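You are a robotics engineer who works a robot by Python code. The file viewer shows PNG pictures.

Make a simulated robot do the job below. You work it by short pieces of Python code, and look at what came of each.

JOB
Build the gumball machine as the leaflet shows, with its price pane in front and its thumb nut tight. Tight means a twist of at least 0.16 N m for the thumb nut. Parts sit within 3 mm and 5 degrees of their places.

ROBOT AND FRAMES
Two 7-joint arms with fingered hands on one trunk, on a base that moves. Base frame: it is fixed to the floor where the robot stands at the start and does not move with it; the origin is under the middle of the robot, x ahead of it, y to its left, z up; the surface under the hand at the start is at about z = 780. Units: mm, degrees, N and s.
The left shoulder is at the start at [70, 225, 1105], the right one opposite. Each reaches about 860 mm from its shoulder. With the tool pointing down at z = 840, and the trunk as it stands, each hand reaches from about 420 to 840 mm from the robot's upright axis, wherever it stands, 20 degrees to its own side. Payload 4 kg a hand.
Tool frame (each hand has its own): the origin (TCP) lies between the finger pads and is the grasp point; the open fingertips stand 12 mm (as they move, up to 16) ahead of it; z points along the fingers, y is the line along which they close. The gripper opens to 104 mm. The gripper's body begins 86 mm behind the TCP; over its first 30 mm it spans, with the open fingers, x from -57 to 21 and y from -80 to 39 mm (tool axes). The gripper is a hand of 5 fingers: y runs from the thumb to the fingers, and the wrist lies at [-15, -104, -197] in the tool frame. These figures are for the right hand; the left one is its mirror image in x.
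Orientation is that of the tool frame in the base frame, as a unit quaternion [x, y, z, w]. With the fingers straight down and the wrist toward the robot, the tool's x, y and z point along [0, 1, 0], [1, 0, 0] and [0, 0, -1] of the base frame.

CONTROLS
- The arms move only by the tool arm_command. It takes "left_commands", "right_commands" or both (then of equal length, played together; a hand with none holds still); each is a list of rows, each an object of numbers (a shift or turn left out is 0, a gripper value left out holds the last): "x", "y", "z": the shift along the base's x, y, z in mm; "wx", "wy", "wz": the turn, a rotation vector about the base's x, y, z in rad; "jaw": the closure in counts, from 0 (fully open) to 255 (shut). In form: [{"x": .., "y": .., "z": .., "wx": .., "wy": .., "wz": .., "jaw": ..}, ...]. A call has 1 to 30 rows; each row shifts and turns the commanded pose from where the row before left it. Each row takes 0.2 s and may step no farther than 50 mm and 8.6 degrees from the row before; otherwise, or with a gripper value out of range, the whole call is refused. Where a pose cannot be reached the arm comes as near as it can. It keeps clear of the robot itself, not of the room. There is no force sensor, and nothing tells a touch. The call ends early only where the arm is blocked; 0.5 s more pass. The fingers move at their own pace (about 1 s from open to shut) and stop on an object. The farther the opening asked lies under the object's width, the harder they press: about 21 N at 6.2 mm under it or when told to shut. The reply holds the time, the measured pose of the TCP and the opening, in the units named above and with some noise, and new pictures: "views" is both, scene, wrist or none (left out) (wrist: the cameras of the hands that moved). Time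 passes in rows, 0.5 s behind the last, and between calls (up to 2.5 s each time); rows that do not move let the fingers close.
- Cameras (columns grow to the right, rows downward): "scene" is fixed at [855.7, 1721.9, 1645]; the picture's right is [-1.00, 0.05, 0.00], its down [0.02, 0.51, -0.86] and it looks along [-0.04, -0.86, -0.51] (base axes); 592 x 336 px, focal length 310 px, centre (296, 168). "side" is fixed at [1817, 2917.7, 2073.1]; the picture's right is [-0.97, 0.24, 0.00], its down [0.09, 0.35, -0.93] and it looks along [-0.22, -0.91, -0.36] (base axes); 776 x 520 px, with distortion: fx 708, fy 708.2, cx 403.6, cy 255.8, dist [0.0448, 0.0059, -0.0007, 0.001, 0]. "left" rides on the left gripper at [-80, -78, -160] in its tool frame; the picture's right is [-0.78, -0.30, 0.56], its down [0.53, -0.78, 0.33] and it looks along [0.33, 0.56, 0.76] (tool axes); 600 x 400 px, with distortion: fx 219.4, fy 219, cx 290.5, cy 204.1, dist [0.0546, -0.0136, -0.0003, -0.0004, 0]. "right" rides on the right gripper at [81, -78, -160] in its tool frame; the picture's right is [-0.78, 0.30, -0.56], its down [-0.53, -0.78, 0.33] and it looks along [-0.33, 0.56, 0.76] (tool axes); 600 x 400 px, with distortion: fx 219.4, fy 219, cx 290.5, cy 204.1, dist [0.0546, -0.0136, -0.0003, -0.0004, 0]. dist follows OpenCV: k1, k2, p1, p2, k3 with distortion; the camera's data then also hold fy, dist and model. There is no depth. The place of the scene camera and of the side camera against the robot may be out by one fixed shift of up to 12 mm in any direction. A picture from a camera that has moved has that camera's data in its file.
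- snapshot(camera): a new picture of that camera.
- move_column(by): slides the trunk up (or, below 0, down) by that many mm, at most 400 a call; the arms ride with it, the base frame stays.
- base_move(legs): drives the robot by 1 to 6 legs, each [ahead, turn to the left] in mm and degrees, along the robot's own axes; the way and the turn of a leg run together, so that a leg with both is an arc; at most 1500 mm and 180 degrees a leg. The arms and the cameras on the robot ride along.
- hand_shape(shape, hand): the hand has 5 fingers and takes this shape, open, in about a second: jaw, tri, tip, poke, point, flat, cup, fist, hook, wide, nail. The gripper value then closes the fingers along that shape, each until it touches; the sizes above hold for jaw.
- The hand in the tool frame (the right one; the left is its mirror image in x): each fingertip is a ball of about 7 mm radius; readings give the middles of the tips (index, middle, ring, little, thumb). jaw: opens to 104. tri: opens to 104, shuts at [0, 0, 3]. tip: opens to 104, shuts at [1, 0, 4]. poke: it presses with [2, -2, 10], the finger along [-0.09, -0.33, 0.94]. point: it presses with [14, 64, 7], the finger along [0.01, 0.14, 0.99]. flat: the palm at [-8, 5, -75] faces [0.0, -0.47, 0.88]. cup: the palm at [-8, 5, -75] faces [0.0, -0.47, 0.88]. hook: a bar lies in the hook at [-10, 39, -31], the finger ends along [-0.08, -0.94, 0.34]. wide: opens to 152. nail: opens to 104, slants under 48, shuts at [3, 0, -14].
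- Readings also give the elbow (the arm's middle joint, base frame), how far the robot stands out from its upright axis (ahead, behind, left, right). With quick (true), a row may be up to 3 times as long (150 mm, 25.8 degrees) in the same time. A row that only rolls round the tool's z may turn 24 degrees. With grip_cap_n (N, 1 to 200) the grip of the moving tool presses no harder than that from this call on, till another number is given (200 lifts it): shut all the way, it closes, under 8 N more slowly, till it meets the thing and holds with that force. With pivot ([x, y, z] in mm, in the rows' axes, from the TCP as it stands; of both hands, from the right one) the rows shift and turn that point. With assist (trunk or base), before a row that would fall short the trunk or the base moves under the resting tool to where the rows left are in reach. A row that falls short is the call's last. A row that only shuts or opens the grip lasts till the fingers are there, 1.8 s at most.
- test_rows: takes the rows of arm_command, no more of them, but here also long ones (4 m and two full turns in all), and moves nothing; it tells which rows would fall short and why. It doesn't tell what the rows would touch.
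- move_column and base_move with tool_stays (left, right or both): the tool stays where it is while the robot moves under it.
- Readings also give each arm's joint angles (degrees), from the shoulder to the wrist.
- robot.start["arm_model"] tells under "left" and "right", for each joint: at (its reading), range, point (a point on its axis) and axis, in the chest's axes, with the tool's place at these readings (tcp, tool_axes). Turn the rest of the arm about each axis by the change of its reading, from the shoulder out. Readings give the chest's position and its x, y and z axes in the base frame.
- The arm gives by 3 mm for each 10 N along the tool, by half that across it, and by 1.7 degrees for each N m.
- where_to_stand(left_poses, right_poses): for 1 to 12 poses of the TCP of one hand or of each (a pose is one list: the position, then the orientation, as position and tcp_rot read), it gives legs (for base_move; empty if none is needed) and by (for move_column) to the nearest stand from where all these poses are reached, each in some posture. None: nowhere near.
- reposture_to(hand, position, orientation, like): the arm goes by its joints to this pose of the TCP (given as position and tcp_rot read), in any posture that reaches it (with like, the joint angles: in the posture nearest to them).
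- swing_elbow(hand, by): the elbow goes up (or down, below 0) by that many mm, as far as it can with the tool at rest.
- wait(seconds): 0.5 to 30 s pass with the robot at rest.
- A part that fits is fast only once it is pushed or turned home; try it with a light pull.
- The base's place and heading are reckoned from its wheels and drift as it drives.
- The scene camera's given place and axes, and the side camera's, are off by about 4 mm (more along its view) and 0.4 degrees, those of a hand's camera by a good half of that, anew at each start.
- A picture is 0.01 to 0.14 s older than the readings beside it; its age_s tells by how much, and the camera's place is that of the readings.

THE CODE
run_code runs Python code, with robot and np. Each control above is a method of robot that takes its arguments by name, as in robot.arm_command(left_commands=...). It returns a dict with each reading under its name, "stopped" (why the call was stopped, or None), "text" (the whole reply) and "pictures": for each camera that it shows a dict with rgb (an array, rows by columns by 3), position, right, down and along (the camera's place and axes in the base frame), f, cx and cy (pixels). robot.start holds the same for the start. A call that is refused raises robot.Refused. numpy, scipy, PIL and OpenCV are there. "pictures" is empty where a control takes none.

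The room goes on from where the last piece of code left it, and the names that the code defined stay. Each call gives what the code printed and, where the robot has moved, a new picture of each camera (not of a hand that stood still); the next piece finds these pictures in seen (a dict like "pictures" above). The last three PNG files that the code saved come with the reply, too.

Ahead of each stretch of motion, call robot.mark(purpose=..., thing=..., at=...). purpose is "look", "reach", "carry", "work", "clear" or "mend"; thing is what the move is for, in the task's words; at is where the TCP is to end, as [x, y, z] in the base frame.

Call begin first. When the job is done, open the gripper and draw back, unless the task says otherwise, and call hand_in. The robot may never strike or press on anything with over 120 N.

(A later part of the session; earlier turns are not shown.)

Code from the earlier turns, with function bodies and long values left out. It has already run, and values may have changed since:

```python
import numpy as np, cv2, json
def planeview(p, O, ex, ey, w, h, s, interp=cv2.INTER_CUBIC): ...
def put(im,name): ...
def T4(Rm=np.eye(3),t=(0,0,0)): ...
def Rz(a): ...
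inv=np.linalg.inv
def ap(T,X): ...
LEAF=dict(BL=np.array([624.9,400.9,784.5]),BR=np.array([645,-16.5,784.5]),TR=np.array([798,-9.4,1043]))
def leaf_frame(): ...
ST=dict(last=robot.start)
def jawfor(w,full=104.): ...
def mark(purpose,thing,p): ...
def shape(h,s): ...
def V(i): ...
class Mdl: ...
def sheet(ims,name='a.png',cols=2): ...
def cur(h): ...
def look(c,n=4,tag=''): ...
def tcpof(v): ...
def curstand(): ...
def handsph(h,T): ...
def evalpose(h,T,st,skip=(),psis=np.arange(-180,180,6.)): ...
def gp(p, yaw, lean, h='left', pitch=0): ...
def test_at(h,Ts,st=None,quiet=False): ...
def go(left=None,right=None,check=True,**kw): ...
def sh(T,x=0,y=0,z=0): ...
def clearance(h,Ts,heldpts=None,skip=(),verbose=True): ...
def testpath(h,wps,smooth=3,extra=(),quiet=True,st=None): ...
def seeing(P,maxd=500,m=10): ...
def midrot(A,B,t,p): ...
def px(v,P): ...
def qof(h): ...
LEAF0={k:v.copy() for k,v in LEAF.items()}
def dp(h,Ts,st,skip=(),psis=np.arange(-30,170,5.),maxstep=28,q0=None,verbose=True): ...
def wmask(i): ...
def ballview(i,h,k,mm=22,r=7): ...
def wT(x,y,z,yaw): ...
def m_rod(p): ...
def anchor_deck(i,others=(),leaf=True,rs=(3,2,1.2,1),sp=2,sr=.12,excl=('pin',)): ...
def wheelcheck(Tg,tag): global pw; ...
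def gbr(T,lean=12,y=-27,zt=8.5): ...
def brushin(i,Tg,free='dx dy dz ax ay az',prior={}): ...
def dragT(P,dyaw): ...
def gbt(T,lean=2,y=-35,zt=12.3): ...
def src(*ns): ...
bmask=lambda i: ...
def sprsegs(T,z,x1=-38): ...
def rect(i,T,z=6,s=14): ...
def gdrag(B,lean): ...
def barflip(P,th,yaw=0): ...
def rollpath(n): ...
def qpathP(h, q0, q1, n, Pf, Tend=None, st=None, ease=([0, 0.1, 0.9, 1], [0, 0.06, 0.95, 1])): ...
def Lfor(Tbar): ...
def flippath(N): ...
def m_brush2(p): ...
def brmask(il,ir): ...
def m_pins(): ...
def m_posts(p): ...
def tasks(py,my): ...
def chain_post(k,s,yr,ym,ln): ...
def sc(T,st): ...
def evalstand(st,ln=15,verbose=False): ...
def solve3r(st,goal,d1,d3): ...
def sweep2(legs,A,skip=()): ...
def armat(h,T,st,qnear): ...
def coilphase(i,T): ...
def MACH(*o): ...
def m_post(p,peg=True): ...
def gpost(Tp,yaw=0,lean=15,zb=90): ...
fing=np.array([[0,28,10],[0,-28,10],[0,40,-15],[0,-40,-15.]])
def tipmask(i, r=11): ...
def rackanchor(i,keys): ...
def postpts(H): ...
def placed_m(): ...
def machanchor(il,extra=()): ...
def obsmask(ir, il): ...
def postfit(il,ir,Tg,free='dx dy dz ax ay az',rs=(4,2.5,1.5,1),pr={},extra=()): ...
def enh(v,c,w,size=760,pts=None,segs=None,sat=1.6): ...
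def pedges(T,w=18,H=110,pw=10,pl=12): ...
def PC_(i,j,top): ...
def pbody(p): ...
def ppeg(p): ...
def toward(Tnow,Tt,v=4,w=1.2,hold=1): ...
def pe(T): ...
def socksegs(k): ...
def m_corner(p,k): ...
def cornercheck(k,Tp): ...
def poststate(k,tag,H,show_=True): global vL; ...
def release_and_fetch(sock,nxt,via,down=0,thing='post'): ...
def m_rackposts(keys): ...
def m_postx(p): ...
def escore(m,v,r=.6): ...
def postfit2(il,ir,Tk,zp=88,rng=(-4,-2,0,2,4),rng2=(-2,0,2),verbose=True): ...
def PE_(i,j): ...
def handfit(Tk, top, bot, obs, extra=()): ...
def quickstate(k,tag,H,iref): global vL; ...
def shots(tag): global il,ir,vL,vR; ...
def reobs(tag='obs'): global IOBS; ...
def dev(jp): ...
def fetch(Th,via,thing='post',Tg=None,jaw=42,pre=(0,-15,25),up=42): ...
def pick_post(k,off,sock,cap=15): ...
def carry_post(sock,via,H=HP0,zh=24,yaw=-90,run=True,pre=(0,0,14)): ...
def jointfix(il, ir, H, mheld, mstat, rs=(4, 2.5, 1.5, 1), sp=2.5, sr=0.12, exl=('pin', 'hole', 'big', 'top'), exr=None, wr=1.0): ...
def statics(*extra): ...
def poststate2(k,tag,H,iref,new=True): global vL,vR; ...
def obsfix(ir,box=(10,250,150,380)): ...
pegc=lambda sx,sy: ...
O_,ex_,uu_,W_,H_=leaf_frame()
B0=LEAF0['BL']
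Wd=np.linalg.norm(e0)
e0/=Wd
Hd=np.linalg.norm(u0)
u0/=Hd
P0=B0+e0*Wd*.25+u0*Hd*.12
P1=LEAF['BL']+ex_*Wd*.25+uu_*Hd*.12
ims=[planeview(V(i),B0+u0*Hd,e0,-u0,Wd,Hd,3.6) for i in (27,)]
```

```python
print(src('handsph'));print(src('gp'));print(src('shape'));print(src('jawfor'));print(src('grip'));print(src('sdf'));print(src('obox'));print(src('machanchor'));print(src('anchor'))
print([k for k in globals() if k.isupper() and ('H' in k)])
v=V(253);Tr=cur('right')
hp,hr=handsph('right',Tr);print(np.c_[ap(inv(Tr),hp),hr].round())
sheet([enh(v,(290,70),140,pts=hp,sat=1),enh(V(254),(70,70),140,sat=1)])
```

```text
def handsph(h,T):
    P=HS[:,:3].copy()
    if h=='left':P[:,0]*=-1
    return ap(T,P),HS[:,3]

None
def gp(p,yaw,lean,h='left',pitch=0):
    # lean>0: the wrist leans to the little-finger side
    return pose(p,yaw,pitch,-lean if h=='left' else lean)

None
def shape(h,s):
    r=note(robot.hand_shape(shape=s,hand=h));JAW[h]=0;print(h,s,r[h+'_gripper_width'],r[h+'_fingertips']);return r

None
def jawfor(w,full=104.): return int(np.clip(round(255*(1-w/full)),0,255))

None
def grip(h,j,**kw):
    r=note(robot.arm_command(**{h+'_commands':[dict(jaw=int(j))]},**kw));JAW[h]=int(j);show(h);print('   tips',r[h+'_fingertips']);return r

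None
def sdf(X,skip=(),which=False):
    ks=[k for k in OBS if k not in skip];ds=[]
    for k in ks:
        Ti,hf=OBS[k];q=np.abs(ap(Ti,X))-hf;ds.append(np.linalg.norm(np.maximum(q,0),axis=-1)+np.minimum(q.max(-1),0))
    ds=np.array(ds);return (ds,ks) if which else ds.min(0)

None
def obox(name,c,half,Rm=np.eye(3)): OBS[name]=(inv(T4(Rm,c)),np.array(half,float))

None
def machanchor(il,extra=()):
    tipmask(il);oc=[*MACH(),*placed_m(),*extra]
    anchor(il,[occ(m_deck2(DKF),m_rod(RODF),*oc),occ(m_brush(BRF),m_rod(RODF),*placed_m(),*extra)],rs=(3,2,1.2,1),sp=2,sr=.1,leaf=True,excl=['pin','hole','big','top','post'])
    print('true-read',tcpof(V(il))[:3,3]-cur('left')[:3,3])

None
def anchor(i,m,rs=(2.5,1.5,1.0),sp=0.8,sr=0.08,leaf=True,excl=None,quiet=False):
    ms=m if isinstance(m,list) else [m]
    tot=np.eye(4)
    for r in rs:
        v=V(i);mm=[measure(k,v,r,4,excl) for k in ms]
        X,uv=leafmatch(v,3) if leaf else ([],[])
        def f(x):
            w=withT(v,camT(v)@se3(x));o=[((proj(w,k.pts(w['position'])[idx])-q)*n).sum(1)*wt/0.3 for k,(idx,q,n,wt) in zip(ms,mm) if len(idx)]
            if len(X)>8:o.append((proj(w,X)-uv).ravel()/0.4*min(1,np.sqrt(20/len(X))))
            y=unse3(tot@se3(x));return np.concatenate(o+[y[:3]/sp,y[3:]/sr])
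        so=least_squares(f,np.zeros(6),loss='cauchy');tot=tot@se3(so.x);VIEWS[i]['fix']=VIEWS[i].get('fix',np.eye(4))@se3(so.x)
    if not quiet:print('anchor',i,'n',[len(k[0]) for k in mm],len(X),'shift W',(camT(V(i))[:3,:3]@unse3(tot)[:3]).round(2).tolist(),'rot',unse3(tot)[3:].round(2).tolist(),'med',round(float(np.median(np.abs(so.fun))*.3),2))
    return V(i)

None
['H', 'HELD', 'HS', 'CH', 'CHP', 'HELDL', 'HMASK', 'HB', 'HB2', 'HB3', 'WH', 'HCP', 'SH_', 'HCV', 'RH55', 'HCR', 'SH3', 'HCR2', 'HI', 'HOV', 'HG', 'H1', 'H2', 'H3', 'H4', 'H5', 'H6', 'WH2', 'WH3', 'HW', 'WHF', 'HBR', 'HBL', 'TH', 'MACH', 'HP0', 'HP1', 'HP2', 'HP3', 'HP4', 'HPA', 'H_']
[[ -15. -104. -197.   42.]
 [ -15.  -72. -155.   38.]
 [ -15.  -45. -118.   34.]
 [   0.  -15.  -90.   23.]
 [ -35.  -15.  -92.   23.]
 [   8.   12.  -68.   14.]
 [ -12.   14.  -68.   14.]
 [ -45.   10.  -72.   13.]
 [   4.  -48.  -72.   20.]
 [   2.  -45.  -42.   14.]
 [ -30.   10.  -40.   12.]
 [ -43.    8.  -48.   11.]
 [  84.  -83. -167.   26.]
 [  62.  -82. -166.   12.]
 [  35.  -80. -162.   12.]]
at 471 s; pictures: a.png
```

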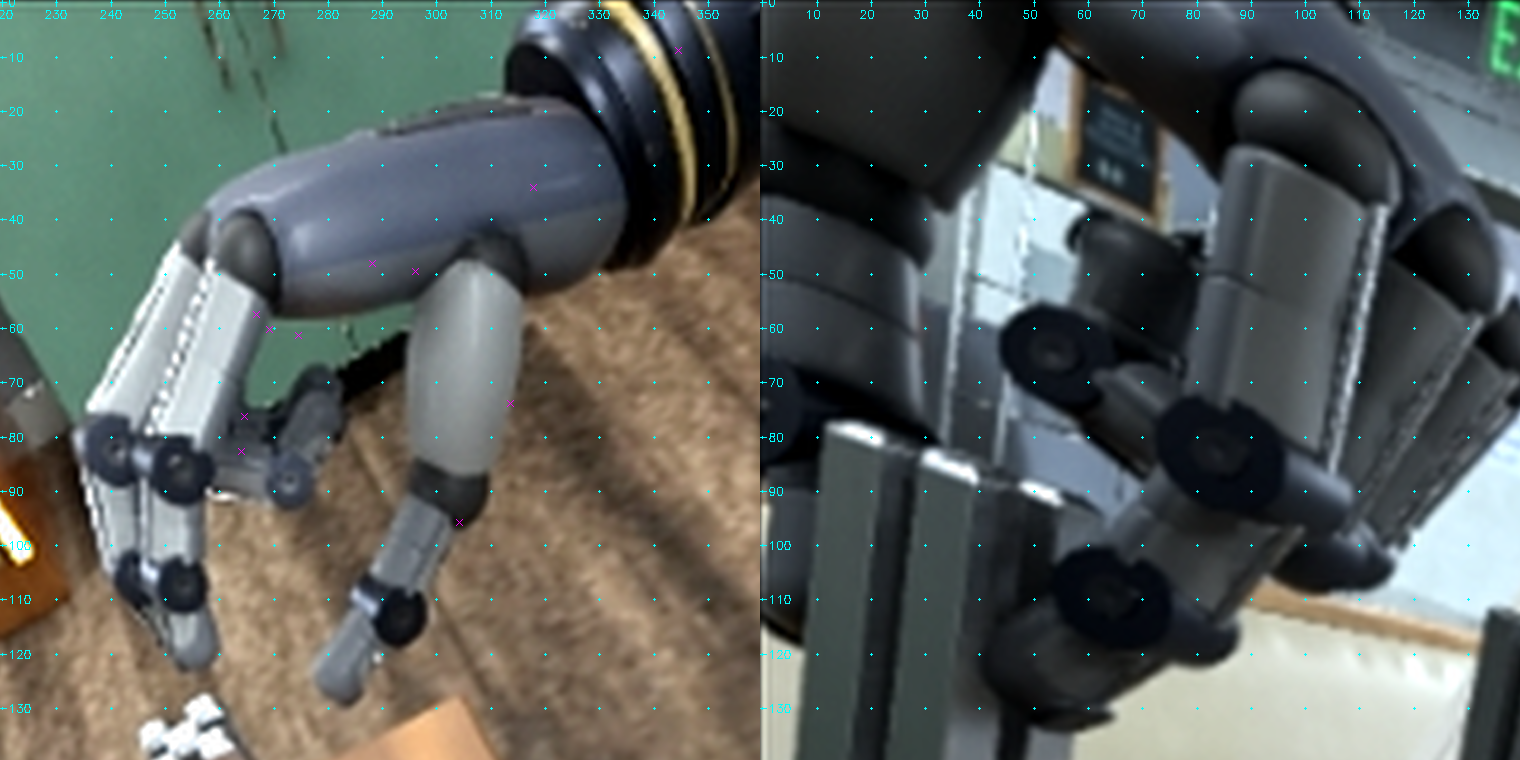

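```python
def toolview(v,T,x,s=4,y0=80,z0=-140,w=180,h=170):
    im=planeview(v,ap(T,[x,y0,z0]),-T[:3,1],T[:3,2],w,h,s).copy()
    for y in range(y0,y0-w,-10):
        for z in range(z0,z0+h,10):
            cv2.circle(im,(int((y0-y)*s),int((z-z0)*s)),1,(0,255,255),-1)
        if y%20==0: cv2.putText(im,str(y),(int((y0-y)*s)-10,14),0,.4,(0,255,255),1)
    for z in range(z0,z0+h,20): cv2.putText(im,str(z),(2,int((z-z0)*s)+4),0,.4,(0,255,255),1)
    return im
print(inv(Tr)[:3,:3]@(V(253)['position']-Tr[:3,3]))
sheet([toolview(V(253),Tr,8),toolview(V(253),Tr,0)])
```

```text
[342.  103.  -48.4]
at 471 s; pictures: a.png
```

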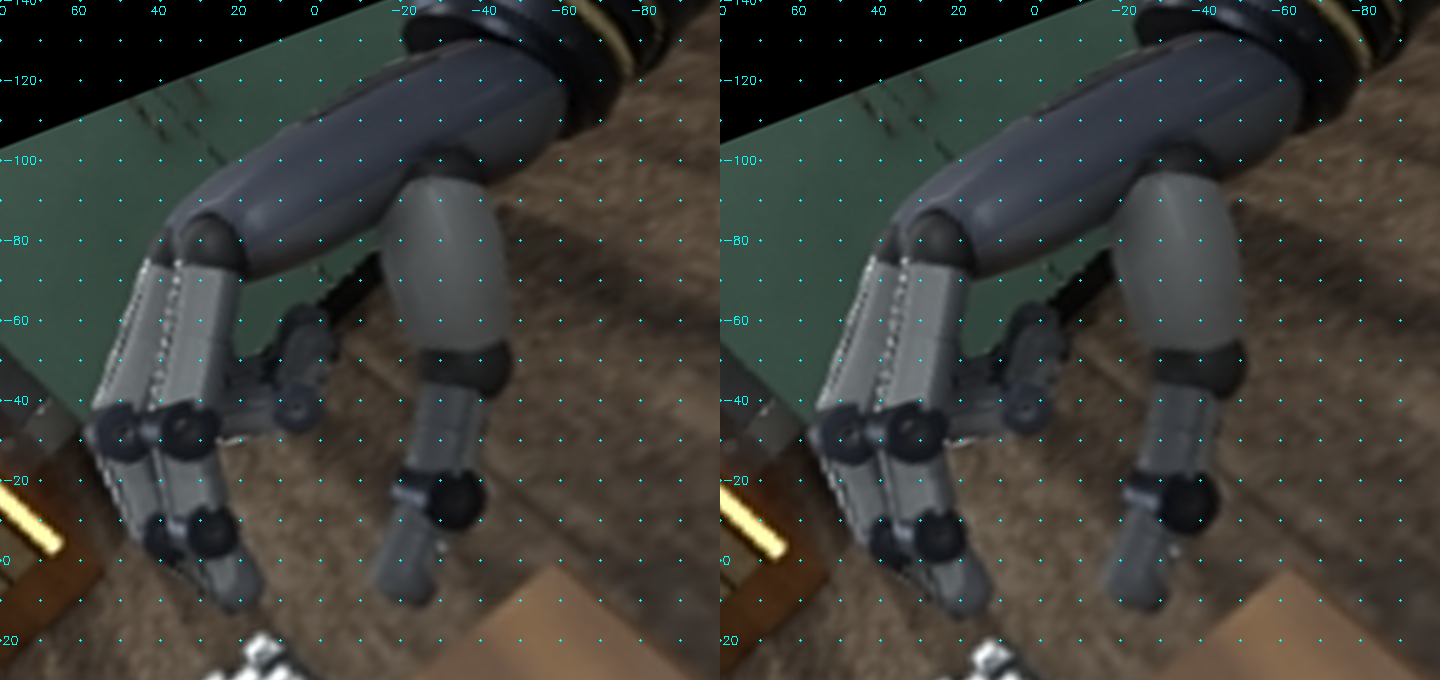

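```python
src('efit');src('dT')
m=Mdl();print([a for a in dir(m) if not a.startswith('_')])
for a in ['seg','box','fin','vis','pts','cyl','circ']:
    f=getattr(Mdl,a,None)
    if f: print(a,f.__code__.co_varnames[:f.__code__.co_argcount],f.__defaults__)
```

```text
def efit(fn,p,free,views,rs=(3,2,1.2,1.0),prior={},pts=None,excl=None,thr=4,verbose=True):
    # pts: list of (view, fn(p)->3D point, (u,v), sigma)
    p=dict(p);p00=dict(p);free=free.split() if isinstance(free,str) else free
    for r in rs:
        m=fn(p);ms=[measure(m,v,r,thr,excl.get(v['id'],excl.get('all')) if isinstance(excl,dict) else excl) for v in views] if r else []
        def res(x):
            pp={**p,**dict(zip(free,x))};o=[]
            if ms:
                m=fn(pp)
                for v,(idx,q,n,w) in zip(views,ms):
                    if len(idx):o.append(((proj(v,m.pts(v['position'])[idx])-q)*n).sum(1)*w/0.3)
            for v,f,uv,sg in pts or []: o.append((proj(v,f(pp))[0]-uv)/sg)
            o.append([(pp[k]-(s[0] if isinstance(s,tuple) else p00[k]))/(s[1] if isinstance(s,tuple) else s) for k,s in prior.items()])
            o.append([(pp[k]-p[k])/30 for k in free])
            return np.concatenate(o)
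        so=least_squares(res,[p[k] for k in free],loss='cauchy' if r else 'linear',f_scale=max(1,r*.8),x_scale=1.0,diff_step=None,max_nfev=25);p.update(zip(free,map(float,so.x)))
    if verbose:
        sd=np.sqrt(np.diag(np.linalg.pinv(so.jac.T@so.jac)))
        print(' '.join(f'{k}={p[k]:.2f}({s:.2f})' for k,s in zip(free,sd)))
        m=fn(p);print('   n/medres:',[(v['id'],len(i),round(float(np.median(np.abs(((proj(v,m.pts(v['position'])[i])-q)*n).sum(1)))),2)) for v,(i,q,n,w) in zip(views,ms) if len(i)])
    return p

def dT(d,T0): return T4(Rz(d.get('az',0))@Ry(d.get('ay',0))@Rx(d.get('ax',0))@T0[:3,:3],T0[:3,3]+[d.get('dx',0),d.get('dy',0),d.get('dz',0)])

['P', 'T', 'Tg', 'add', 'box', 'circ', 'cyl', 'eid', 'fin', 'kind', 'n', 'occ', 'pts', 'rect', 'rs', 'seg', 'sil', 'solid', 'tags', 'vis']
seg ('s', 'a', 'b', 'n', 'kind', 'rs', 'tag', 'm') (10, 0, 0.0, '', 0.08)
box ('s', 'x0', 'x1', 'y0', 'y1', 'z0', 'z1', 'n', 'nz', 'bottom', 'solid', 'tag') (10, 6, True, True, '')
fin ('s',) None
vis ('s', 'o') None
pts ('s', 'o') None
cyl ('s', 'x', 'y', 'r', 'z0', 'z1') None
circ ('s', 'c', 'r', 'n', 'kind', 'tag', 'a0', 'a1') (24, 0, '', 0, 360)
at 471 s; pictures: none, as the robot has not moved
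```

```python
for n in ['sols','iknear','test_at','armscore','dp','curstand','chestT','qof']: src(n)
print(robot.start['arm_model']['left'].keys() if isinstance(robot.start['arm_model']['left'],dict) else '')
print([j['range'] for j in robot.start['arm_model']['left']['joints']] if 'joints' in robot.start['arm_model']['left'] else robot.start['arm_model']['left'])
print(curstand())
```

```text
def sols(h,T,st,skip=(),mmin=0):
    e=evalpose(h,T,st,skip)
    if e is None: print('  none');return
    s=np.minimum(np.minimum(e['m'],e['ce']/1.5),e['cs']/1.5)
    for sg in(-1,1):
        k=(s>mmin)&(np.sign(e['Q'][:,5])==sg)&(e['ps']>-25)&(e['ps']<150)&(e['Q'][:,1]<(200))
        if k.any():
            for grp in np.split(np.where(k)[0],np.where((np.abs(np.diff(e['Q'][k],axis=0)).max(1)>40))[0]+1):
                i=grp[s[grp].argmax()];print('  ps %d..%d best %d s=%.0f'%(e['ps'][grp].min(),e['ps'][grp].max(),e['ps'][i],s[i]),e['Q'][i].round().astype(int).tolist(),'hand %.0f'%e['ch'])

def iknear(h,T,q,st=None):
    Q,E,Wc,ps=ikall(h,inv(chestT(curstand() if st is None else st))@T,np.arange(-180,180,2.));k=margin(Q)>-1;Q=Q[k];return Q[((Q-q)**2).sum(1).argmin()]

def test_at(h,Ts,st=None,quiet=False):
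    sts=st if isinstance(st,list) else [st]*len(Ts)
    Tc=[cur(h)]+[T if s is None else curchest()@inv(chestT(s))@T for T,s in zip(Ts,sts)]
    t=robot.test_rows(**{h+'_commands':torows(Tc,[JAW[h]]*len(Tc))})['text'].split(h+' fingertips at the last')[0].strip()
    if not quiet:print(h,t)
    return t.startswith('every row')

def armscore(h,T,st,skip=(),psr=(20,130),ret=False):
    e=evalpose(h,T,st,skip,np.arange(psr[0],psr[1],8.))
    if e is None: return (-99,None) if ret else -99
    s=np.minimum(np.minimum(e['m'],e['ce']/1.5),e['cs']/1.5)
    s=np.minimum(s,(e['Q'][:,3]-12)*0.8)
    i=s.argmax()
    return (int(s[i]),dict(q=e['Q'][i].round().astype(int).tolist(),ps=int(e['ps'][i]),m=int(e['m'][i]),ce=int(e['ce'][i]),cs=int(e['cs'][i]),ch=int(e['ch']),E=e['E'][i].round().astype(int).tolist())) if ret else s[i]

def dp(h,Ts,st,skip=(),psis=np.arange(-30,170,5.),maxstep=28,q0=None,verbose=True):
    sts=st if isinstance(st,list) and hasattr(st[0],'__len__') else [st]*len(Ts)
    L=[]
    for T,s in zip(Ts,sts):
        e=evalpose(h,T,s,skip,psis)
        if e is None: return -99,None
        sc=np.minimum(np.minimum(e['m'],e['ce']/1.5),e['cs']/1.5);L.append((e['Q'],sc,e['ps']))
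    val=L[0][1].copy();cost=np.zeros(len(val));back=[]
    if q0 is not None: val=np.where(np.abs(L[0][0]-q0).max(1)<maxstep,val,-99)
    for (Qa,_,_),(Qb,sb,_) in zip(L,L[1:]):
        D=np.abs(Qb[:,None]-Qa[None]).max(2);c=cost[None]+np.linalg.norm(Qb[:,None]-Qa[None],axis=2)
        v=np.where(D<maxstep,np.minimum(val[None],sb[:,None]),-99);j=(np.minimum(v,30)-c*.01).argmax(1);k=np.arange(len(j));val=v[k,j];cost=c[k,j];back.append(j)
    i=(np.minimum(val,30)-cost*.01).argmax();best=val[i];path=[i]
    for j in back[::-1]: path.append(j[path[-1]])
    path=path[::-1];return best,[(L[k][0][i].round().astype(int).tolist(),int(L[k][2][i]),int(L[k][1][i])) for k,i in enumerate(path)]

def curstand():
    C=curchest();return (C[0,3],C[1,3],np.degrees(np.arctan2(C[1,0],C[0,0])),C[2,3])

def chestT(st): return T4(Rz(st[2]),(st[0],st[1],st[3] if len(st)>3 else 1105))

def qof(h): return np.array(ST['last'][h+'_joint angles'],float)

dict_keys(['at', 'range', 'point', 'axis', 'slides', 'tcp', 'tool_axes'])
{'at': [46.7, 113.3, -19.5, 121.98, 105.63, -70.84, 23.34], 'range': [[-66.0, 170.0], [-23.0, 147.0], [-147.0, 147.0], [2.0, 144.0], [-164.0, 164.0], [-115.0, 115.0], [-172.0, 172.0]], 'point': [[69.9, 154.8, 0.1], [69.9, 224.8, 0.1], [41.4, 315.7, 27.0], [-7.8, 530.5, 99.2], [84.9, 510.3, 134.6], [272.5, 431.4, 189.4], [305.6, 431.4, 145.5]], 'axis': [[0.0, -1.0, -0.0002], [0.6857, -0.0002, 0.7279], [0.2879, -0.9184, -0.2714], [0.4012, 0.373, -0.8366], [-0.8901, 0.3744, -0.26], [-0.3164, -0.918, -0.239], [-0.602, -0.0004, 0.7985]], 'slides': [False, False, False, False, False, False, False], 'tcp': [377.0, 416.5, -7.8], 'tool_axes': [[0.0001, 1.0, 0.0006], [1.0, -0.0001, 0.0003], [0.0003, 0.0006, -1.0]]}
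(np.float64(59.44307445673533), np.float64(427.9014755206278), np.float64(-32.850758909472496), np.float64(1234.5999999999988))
at 471 s; pictures: none, as the robot has not moved
```

```python
PANE=dict(x=0,y=0,z=0,yaw=0,W=122.,H=104.,t=3.)
PK={k:T4(t=(x,878,786)) for k,x in zip((1,2,3,4),(641,685,729,773))}
PS={'F':T4(t=(428.5,174.4,921)),'B':T4(t=(560.5,174.4,921)),'L':T4(Rz(-90),(494.5,240.4,921)),'R':T4(Rz(-90),(494.5,108.4,921))}
def gpane(Tp,lean=10,depth=13): return Tp@gp([0,0,PANE['H']-depth],0,lean,'left')
st0=list(curstand())
for dz in(0,90):
  st=st0[:3]+[st0[3]+dz]
  for lean in(0,10,20):
    print('==== dz',dz,'lean',lean)
    for nm,T in [('pick4',gpane(PK[4],lean)),('pick1',gpane(PK[1],lean))]+[(k+s,sh(gpane(PS[k],lean),z=z)) for k in 'BFRL' for s,z in(('hi',118),('lo',0))]:
        e=evalpose('left',T,st,('panes',));
        if e is None: print(nm,None);continue
        s=np.minimum(np.minimum(e['m'],e['ce']/1.5),e['cs']/1.5);k=(e['Q'][:,5]<0)&(e['ps']>-25)&(e['ps']<150)&(e['Q'][:,1]<90)&(s>0)
        if k.any(): i=np.where(k)[0][s[k].argmax()];print(nm,int(s[i]),e['Q'][i].round().astype(int).tolist(),e['ps'][k].min(),e['ps'][k].max())
        else: print(nm,'no')
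```

```text
==== dz 0 lean 0
pick4 53 [-12, 53, 43, 67, 53, -61, -12] -24.0 144.0
pick1 39 [-23, 31, 66, 95, 47, -75, -18] -24.0 84.0
Bhi 29 [125, 14, -117, 97, 87, -82, 110] 84.0 144.0
Blo 29 [106, 16, -113, 99, 68, -85, 119] 0.0 144.0
Fhi 23 [126, 6, -107, 108, 93, -92, 129] 102.0 144.0
Flo 21 [111, 2, -113, 110, 78, -90, 139] 90.0 144.0
Rhi 44 [104, 25, -92, 95, 94, -57, 15] 12.0 144.0
Rlo 44 [88, 26, -91, 97, 77, -52, 18] -6.0 144.0
Lhi 26 [71, 38, -48, 117, 80, -87, 13] 30.0 138.0
Llo 24 [44, 33, -39, 119, 61, -87, 3] 12.0 132.0
==== dz 0 lean 10
pick4 47 [-4, 51, 49, 59, 57, -67, -21] -24.0 114.0
pick1 38 [-23, 34, 69, 89, 58, -77, -19] -24.0 84.0
Bhi 33 [123, 21, -114, 104, 79, -79, 119] 72.0 144.0
Blo 32 [102, 22, -110, 106, 59, -83, 125] -6.0 144.0
Fhi 28 [128, 10, -107, 116, 87, -86, 138] 96.0 144.0
Flo 24 [107, 8, -111, 118, 67, -91, 147] 84.0 144.0
Rhi 44 [103, 26, -93, 89, 107, -55, 8] 6.0 138.0
Rlo 45 [87, 26, -91, 91, 92, -50, 9] -6.0 138.0
Lhi 32 [75, 43, -55, 112, 92, -79, 12] 24.0 132.0
Llo 30 [49, 38, -43, 114, 74, -80, 4] 12.0 132.0
==== dz 0 lean 20
pick4 36 [11, 49, 61, 48, 48, -77, -32] -24.0 120.0
pick1 38 [-28, 37, 68, 81, 71, -75, -19] -24.0 90.0
Bhi 32 [114, 29, -104, 111, 67, -81, 124] 60.0 144.0
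Blo 31 [97, 29, -105, 112, 49, -80, 131] -6.0 144.0
Fhi 21 [118, 16, -100, 123, 74, -91, 146] 90.0 144.0
Flo 18 [97, 15, -104, 124, 52, -96, 151] 0.0 144.0
Rhi 45 [97, 26, -88, 84, 114, -58, 4] 6.0 126.0
Rlo 45 [86, 26, -91, 85, 106, -49, 0] -12.0 132.0
Lhi 37 [74, 43, -56, 106, 100, -77, 10] 24.0 126.0
Llo 36 [53, 41, -49, 107, 87, -74, 3] 12.0 132.0
==== dz 90 lean 0
pick4 42 [28, 32, 79, 54, 7, -67, -53] -24.0 138.0
pick1 45 [-20, 27, 61, 85, 46, -63, -25] -24.0 102.0
Bhi 30 [113, 14, -117, 99, 75, -82, 118] 72.0 144.0
Blo 30 [92, 15, -113, 96, 56, -84, 122] -6.0 144.0
Fhi 22 [114, 4, -111, 110, 81, -92, 137] 96.0 144.0
Flo 20 [93, 3, -114, 107, 62, -95, 141] 0.0 144.0
Rhi 44 [90, 26, -90, 97, 80, -54, 17] -6.0 144.0
Rlo 43 [74, 25, -89, 93, 66, -49, 16] -12.0 144.0
Lhi 24 [49, 33, -38, 120, 64, -90, 5] 18.0 138.0
Llo 28 [26, 25, -31, 116, 48, -85, -11] -18.0 132.0
==== dz 90 lean 10
pick4 31 [27, 39, 81, 44, 14, -69, -53] -24.0 126.0
pick1 46 [-20, 30, 63, 78, 57, -66, -28] -24.0 108.0
Bhi 33 [110, 21, -113, 106, 65, -80, 125] 0.0 144.0
Blo 33 [88, 22, -109, 102, 46, -82, 127] -6.0 144.0
Fhi 25 [114, 8, -112, 118, 73, -87, 147] 90.0 144.0
Flo 21 [93, 7, -116, 113, 53, -91, 150] 0.0 144.0
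Rhi 45 [90, 27, -90, 92, 94, -52, 10] -6.0 138.0
Rlo 44 [74, 25, -88, 87, 82, -46, 6] -12.0 138.0
Lhi 30 [53, 37, -43, 114, 77, -83, 6] 18.0 132.0
Llo 34 [34, 34, -39, 110, 64, -76, -6] -18.0 132.0
==== dz 90 lean 20
pick4 14 [27, 48, 83, 26, 20, -68, -53] -24.0 120.0
pick1 45 [-19, 33, 65, 68, 67, -69, -32] -24.0 114.0
Bhi 31 [100, 29, -104, 113, 53, -82, 129] -6.0 144.0
Blo 36 [87, 27, -111, 108, 37, -76, 136] -12.0 144.0
Fhi 19 [105, 14, -105, 124, 59, -93, 152] 78.0 144.0
Flo 19 [83, 14, -110, 119, 37, -95, 151] 0.0 126.0
Rhi 45 [89, 27, -90, 86, 108, -51, 2] -12.0 132.0
Rlo 43 [73, 25, -88, 81, 98, -47, -4] -12.0 126.0
Lhi 36 [57, 41, -49, 108, 89, -76, 5] 12.0 126.0
Llo 41 [39, 37, -44, 103, 78, -72, -6] -6.0 126.0
at 471 s; pictures: none, as the robot has not moved
```

```python
def pedge(T,p=None):
    p=p or PANE;a=p['t']/2;b=p['W']/2;H=p['H']
    return [ap(T,np.array([[s,-b,0],[s,b,0],[s,b,H],[s,-b,H],[s,-b,0]])) for s in(-a,a)]
def dense(S,n=8): return [np.concatenate([np.linspace(a,b,n) for a,b in zip(s,s[1:])]) for s in S]
v=V(246);ims=[]
for lean in(0,8):
    Hh=inv(gpane(np.eye(4),lean));ims.append(enh(v,(285,260),220,segs=dense(pedge(tcpof(v)@Hh)),sat=1))
sheet(ims)
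Tc=cur('left')
for lean in(0,8):
    Tg=gpane(PK[4],lean);Th=sh(Tg,z=48);Tb=sh(gpane(PS['B'],lean),z=114)
    Ts=[sh(Tc,z=42),midrot(Tc,Th,.25,(470,360,1070)),midrot(Tc,Th,.55,(590,560,1040)),midrot(Tc,Th,.85,(720,780,990)),Th,Tg,sh(Tg,z=30),sh(Tg,y=-140,z=100),sh(Tg,x=-70,y=-280,z=190),sh(Tg,x=-160,y=-420,z=245),sh(Tb,y=190,x=10,z=20),sh(Tb,y=90,z=16),Tb,sh(Tb,z=-55),sh(Tb,z=-114)]
    print(lean);test_at('left',Ts)
```

```text
0
left every row is in reach
8
left every row is in reach
at 471 s; pictures: scene, side, a.png
```

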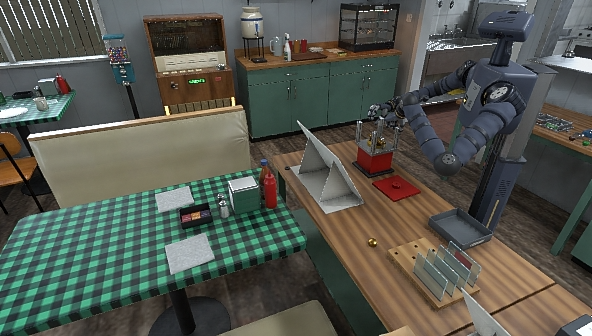

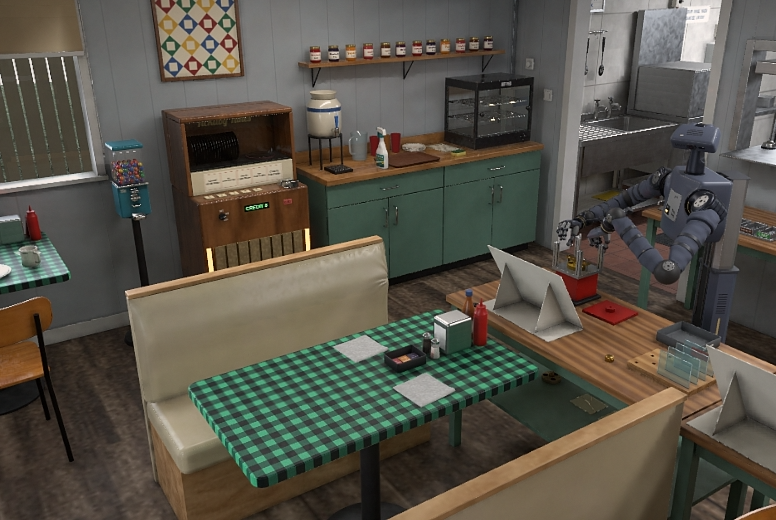

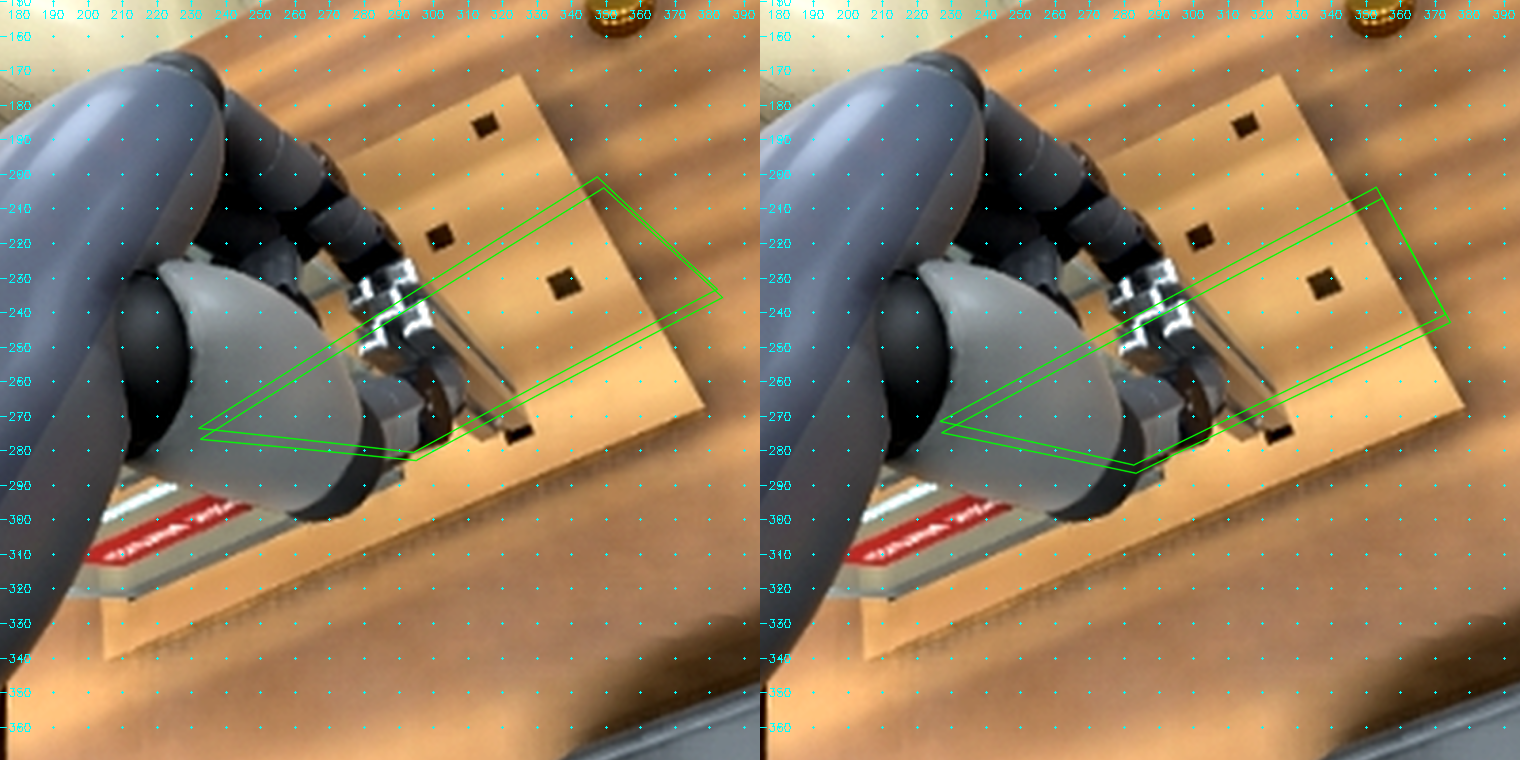

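```python
def gpane(Tp,lean=0,depth=16): return Tp@gp([0,0,PANE['H']-depth],0,lean,'left')
Tg=gpane(PK[4]);Th=sh(Tg,z=50);Tc=cur('left')
via=[(.2,(455,330,1075),45),(.55,(590,560,1040),48),(.88,(720,780,985),45)]
j=jawfor(42)
WL=[(sh(Tc,z=42),20,j)]+[(midrot(Tc,Th,t,P),v,j,8) for t,P,v in via]+[(sh(Th,-8,-20,15),40,j,8),(Th,18,j)]
ok,Ts=testpath('left',WL,quiet=False,extra=[Tg]);c=clearance('left',Ts,fing)
if ok and c[:,0].min()>8 and c[3:,1].min()>6:
    release_and_fetch('FL',None,None)
    fetch(Th,via,'pane',Tg,42,pre=(-8,-20,15))
    v=look('left',4,'pane4 hover');print(v['id'])
    sheet([enh(v,(300,260),220,segs=sum([dense(pedge(PK[k])) for k in PK],[]),sat=1.2),enh(v,(300,260),220,sat=1.2)])
```

```text
left every row is in reach
hand [39, 39, 40, 51, 81, 102, 127, 157, 188, 221, 251, 255, 246, 220, 189, 161, 138, 119, 104, 87, 73, 65, 62]
held [60, 60, 60, 60, 70, 100, 108, 127, 160, 200, 238, 221, 211, 208, 178, 145, 115, 89, 67, 49, 35, 27, 24]
left W [ 429.9  239.  1008.5] ypr [-88.7   0.2 -14.6] w 38.2 q [45.4, 36.1, -44.5, 121.9, 71.3, -79.9, 15.1] elbow [ 511.4  620.2 1053.7]
left every row is in reach
hand [22, 24, 32, 47, 66, 99, 127, 157, 188, 221, 251, 255, 246, 220, 189, 161, 138, 119, 104, 87, 73, 65, 62]
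held [18, 18, 18, 14, 21, 52, 94, 127, 160, 200, 238, 221, 211, 208, 178, 145, 115, 89, 67, 49, 35, 27, 24]
left W [773.7 877.5 924.4] ypr [-0.1 -0.1  0.1] w 42.7 q [35.1, 100.3, -73.0, 70.4, 116.7, -22.0, -4.9] elbow [ 399.8  868.3 1274.3]
   err [ 0.7 -0.5  0.4] [ 0.1  0.1 -0.1] rows 23
[]
view 255 left pane4 hover
255
at 478 s; pictures: scene, left, side, a.png
```

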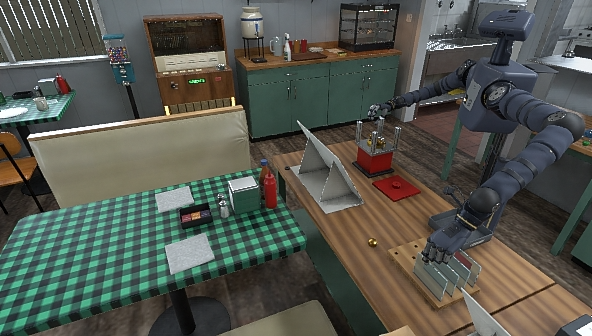

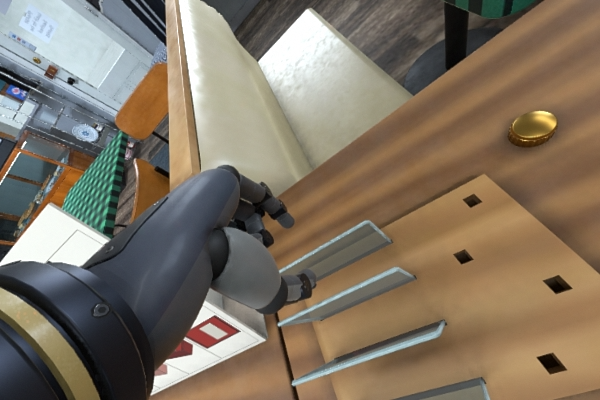

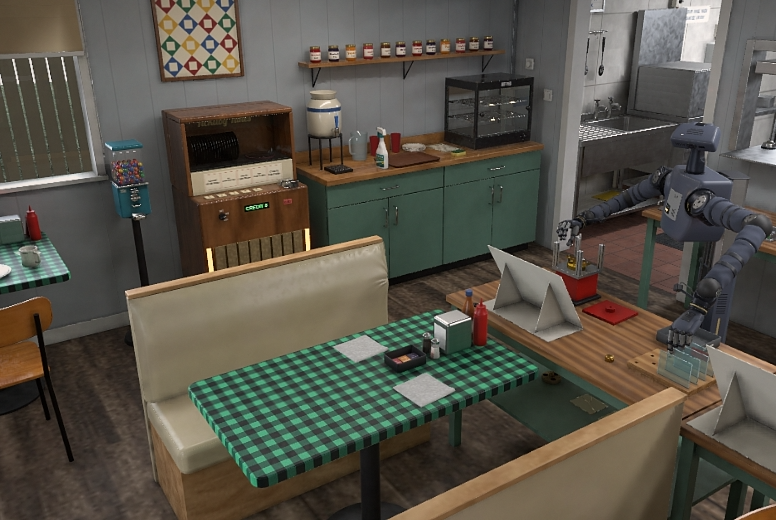

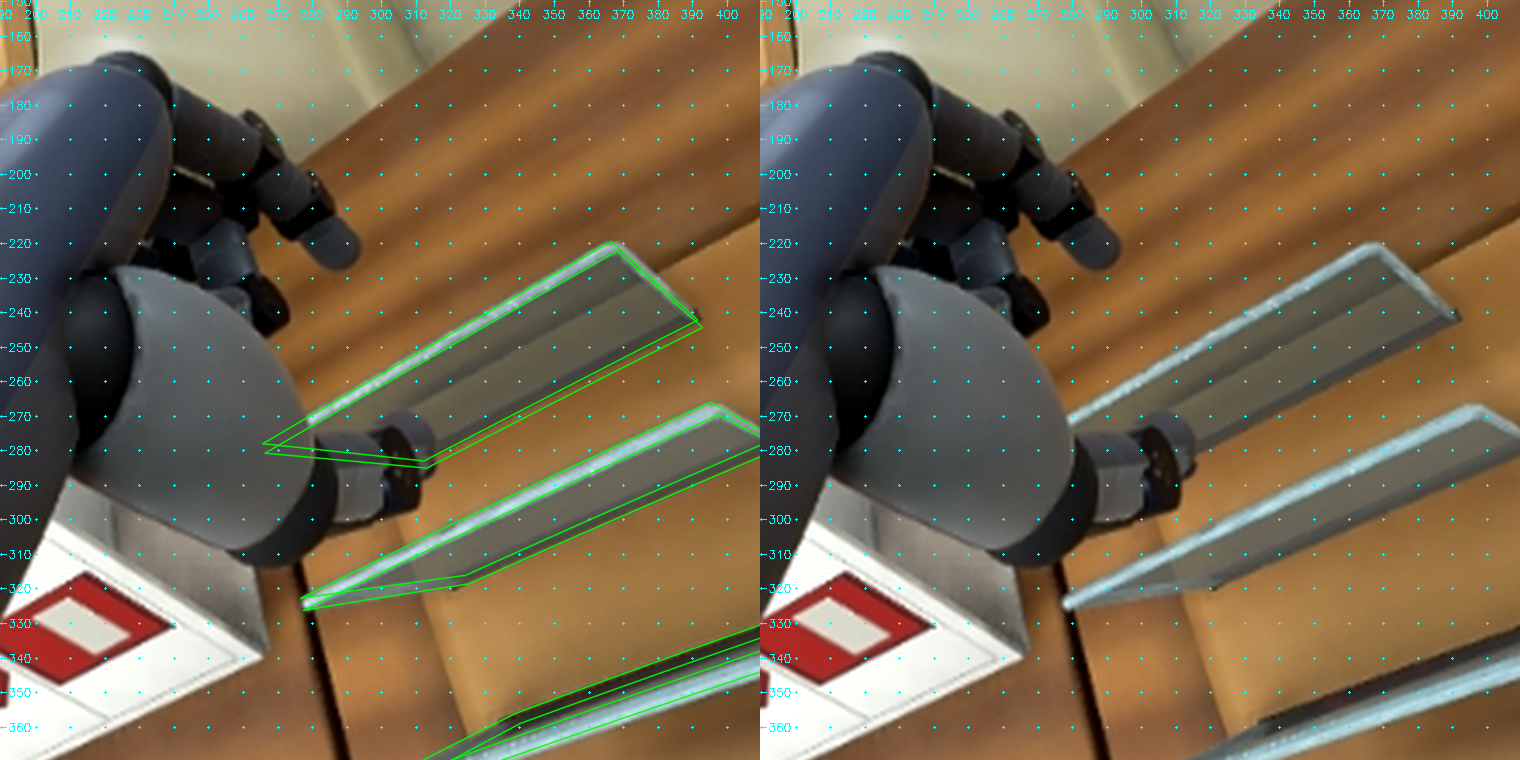

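```python
def panepts(H): return ap(H,np.array([[0,y,z] for y in np.linspace(-61,61,9) for z in(0,35,70,104)]))
HN0=inv(gpane(np.eye(4)))
Tg=gpane(PK[4]);Tb=sh(gpane(PS['B']),z=114)
WL=[(Tg,25,255),(sh(Tg,z=30),30,255),(sh(Tg,y=-140,z=100),45,255),(sh(Tg,x=-70,y=-290,z=190),48,255),(sh(Tg,x=-170,y=-430,z=255),48,255),(sh(Tb,y=150,x=8,z=22),45,255),(sh(Tb,y=30,z=14),30,255),(Tb,20,255)]
ok,Ts=testpath('left',WL,quiet=False,extra=[sh(Tb,z=-55),sh(Tb,z=-114)])
b,path=dp('left',Ts[::2],list(curstand()),('panes',),q0=qof('left'));print(b);[print(p) for p in path]
print(ST['last']['text'][-900:])
```

```text
left every row is in reach
13.137113435864364
([56, 100, -88, 71, 108, -25, -1], 120, 47)
([69, 98, -103, 69, 107, -24, -2], 120, 44)
([85, 99, -114, 71, 99, -26, 4], 115, 33)
([101, 102, -115, 85, 74, -40, 25], 100, 31)
([115, 102, -120, 98, 62, -54, 38], 90, 26)
([122, 100, -120, 111, 58, -68, 51], 85, 26)
([134, 92, -127, 122, 59, -80, 64], 85, 19)
([127, 80, -116, 130, 65, -88, 80], 90, 14)
([129, 63, -115, 131, 73, -92, 97], 100, 13)
([128, 45, -113, 124, 79, -91, 107], 110, 20)
([125, 33, -112, 115, 81, -89, 111], 115, 25)
([120, 24, -109, 105, 80, -91, 111], 115, 24)
([117, 18, -108, 98, 79, -90, 111], 115, 24)
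: 42.7
left_shape: tip
left_fingertips: [[-1.1, 26.8, 4.8], [7.9, -3.8, -46.8], [24.9, -6.1, -55.0], [37.0, -8.5, -61.9], [0.3, -28.7, 3.1]]
left_joint angles: [35.1, 100.3, -73.0, 70.4, 116.7, -22.0, -4.9]
left_elbow: [95.3, 951.4, 1274.3]
right_position: [390.4, 154.4, 978.3]
right_tcp_rot: [0.501, 0.758, 0.41, 0.08]
right_gripper_width: 30.4
right_shape: tri
right_fingertips: [[8.0, 20.9, 4.5], [-9.6, 22.7, 3.9], [-25.0, -6.5, -54.8], [-35.8, -8.0, -62.0], [-1.0, -23.1, 3.1]]
right_joint angles: [15.6, 59.4, -38.6, 112.4, -34.6, 6.5, 105.9]
right_elbow: [-62.6, -98.7, 1071.2]
left joints allow a turn about the tool's z of: [0.0, 0.0]
trunk travel left (down, up): [-734.0, 206.0]
robot x, y, heading: [-77.6, 420.3, -13.2]
stands out: [558.0, 270.0, 831.0, 583.0]
chest position: [-77.6, 421.9, 1239.2]
chest axes: [[0.9735, -0.2288, 0.0], [0.2288, 0.9735, -0.0001], [0.0001, 0.0001, 1.0]]
at 478 s; pictures: scene, side
```

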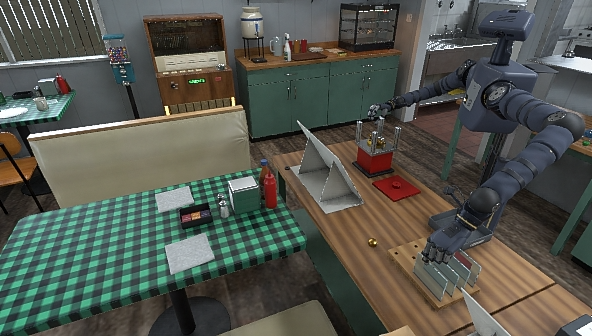

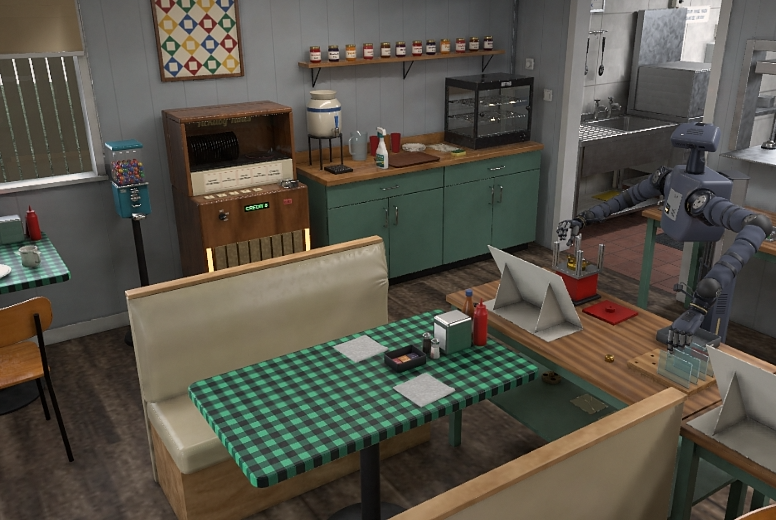

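```python
v=V(255)
sheet([enh(v,(378,232),44,sat=1.2),enh(v,(404,273),44,sat=1.2),enh(v,(432,330),44,sat=1.2),enh(v,(533,128),64,sat=1)])
# thickness profile of pane 2's top edge
for k in(2,3,4):
    im=planeview(v,[PK[k][0,3]-10,878+(30 if k<4 else 10),890],[1,0,0],[0,-1,0],20,60,4).astype(float).mean(0)
    print(k,im[:,2].round().astype(int).tolist()[16:64])
```

```text
2 [69, 69, 69, 69, 68, 68, 68, 68, 68, 69, 69, 70, 73, 82, 102, 131, 158, 176, 184, 188, 190, 186, 175, 165, 159, 156, 149, 134, 117, 104, 96, 90, 83, 74, 66, 61, 58, 57, 56, 56, 54, 52, 49, 48, 52, 61, 71, 75]
3 [85, 85, 85, 85, 84, 84, 85, 85, 85, 85, 85, 85, 85, 86, 90, 100, 116, 136, 156, 171, 181, 186, 188, 185, 178, 168, 155, 142, 130, 117, 105, 95, 88, 84, 81, 79, 78, 77, 77, 76, 75, 75, 75, 75, 74, 74, 74, 73]
4 [73, 73, 73, 73, 74, 74, 74, 74, 74, 74, 74, 74, 74, 74, 76, 79, 85, 94, 107, 121, 135, 146, 155, 160, 163, 165, 165, 164, 159, 150, 138, 123, 108, 94, 83, 75, 70, 67, 65, 64, 63, 63, 62, 62, 62, 62, 61, 61]
at 478 s; pictures: a.png
```

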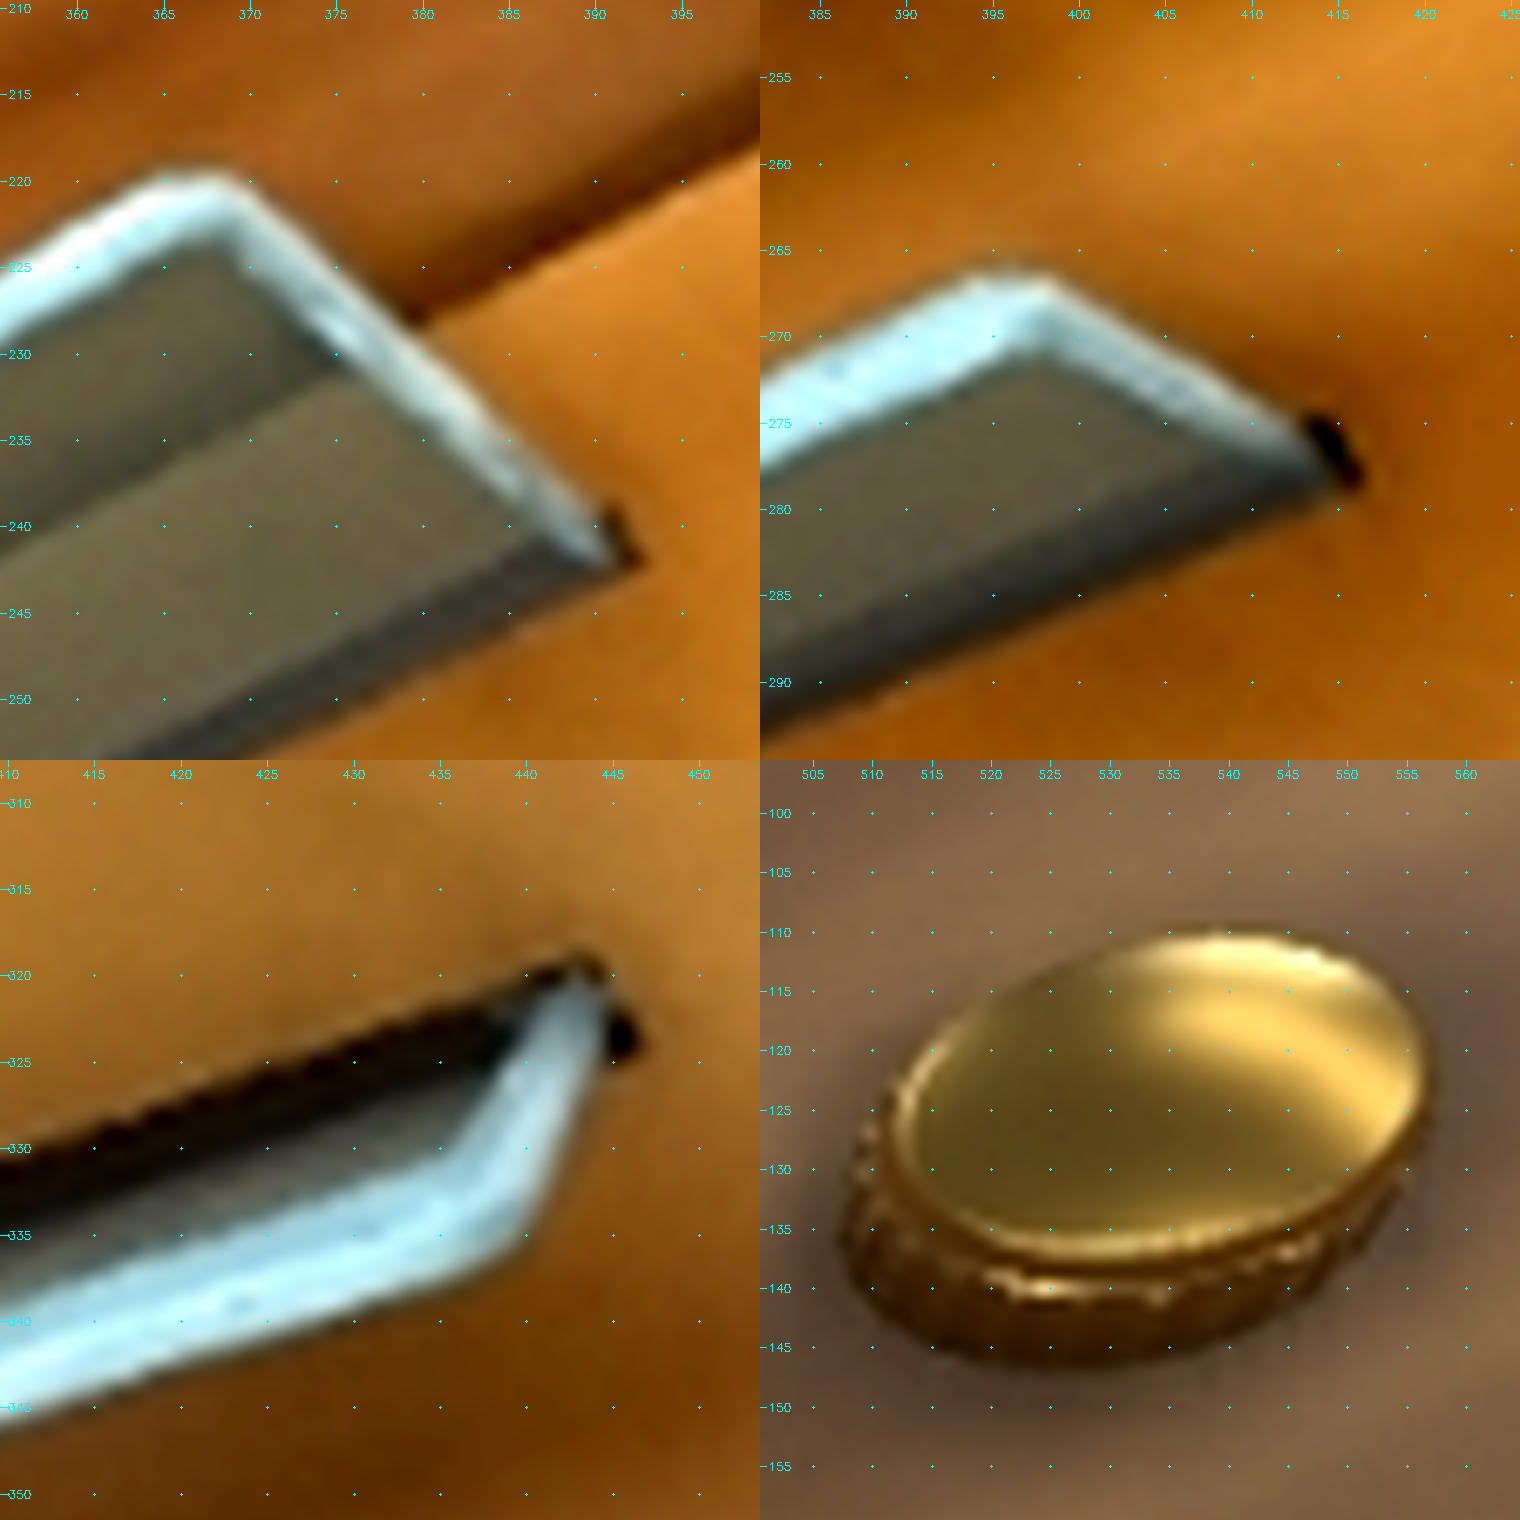

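```python
shape('left','tri')
Tg=sh(gpane(PK[4]),x=1.0,y=1.5)
mark('reach','plain pane',Tg)
go(left=[(sh(Tg,z=44),3,jawfor(60)),(sh(Tg,z=36),4,jawfor(22)),(sh(Tg,z=28),8,jawfor(20))],hold=1)
v=look('left',4,'pane4 pre');print(ST['last']['left_fingertips'])
tp=np.array(ST['last']['left_fingertips']);print(ap(cur('left'),tp))
sheet([enh(v,(310,255),130,segs=sum([dense(pedge(PK[k])) for k in PK],[]),sat=1.2),enh(v,(310,255),130,sat=1.2)])
```

```text
left tri 94.2 [[-7.1, 53.6, 4.3], [9.1, 52.8, 4.4], [24.9, -6.1, -55.0], [37.0, -8.5, -61.9], [0.1, -57.3, 2.8]]
left W [773.4 880.1 902.1] ypr [-0.  -0.2  0.1] w 18.8 q [35.5, 98.1, -75.9, 68.4, 119.9, -19.8, -8.0] elbow [ 408.3  864.6 1263.9]
   err [-0.6  0.6  0.1] [ 0.1  0.2 -0. ] rows 9
view 256 left pane4 pre
[[-9.2, 17.2, 3.8], [9.8, 15.9, 2.8], [24.9, -6.1, -55.0], [37.0, -8.5, -61.9], [0.3, -17.8, 2.7]]
[[790.6 870.9 898.3]
 [789.3 889.9 899.3]
 [767.4 904.9 957.2]
 [765.1 917.  964.1]
 [755.6 880.4 899.5]]
at 481 s; pictures: scene, left, side, a.png
```

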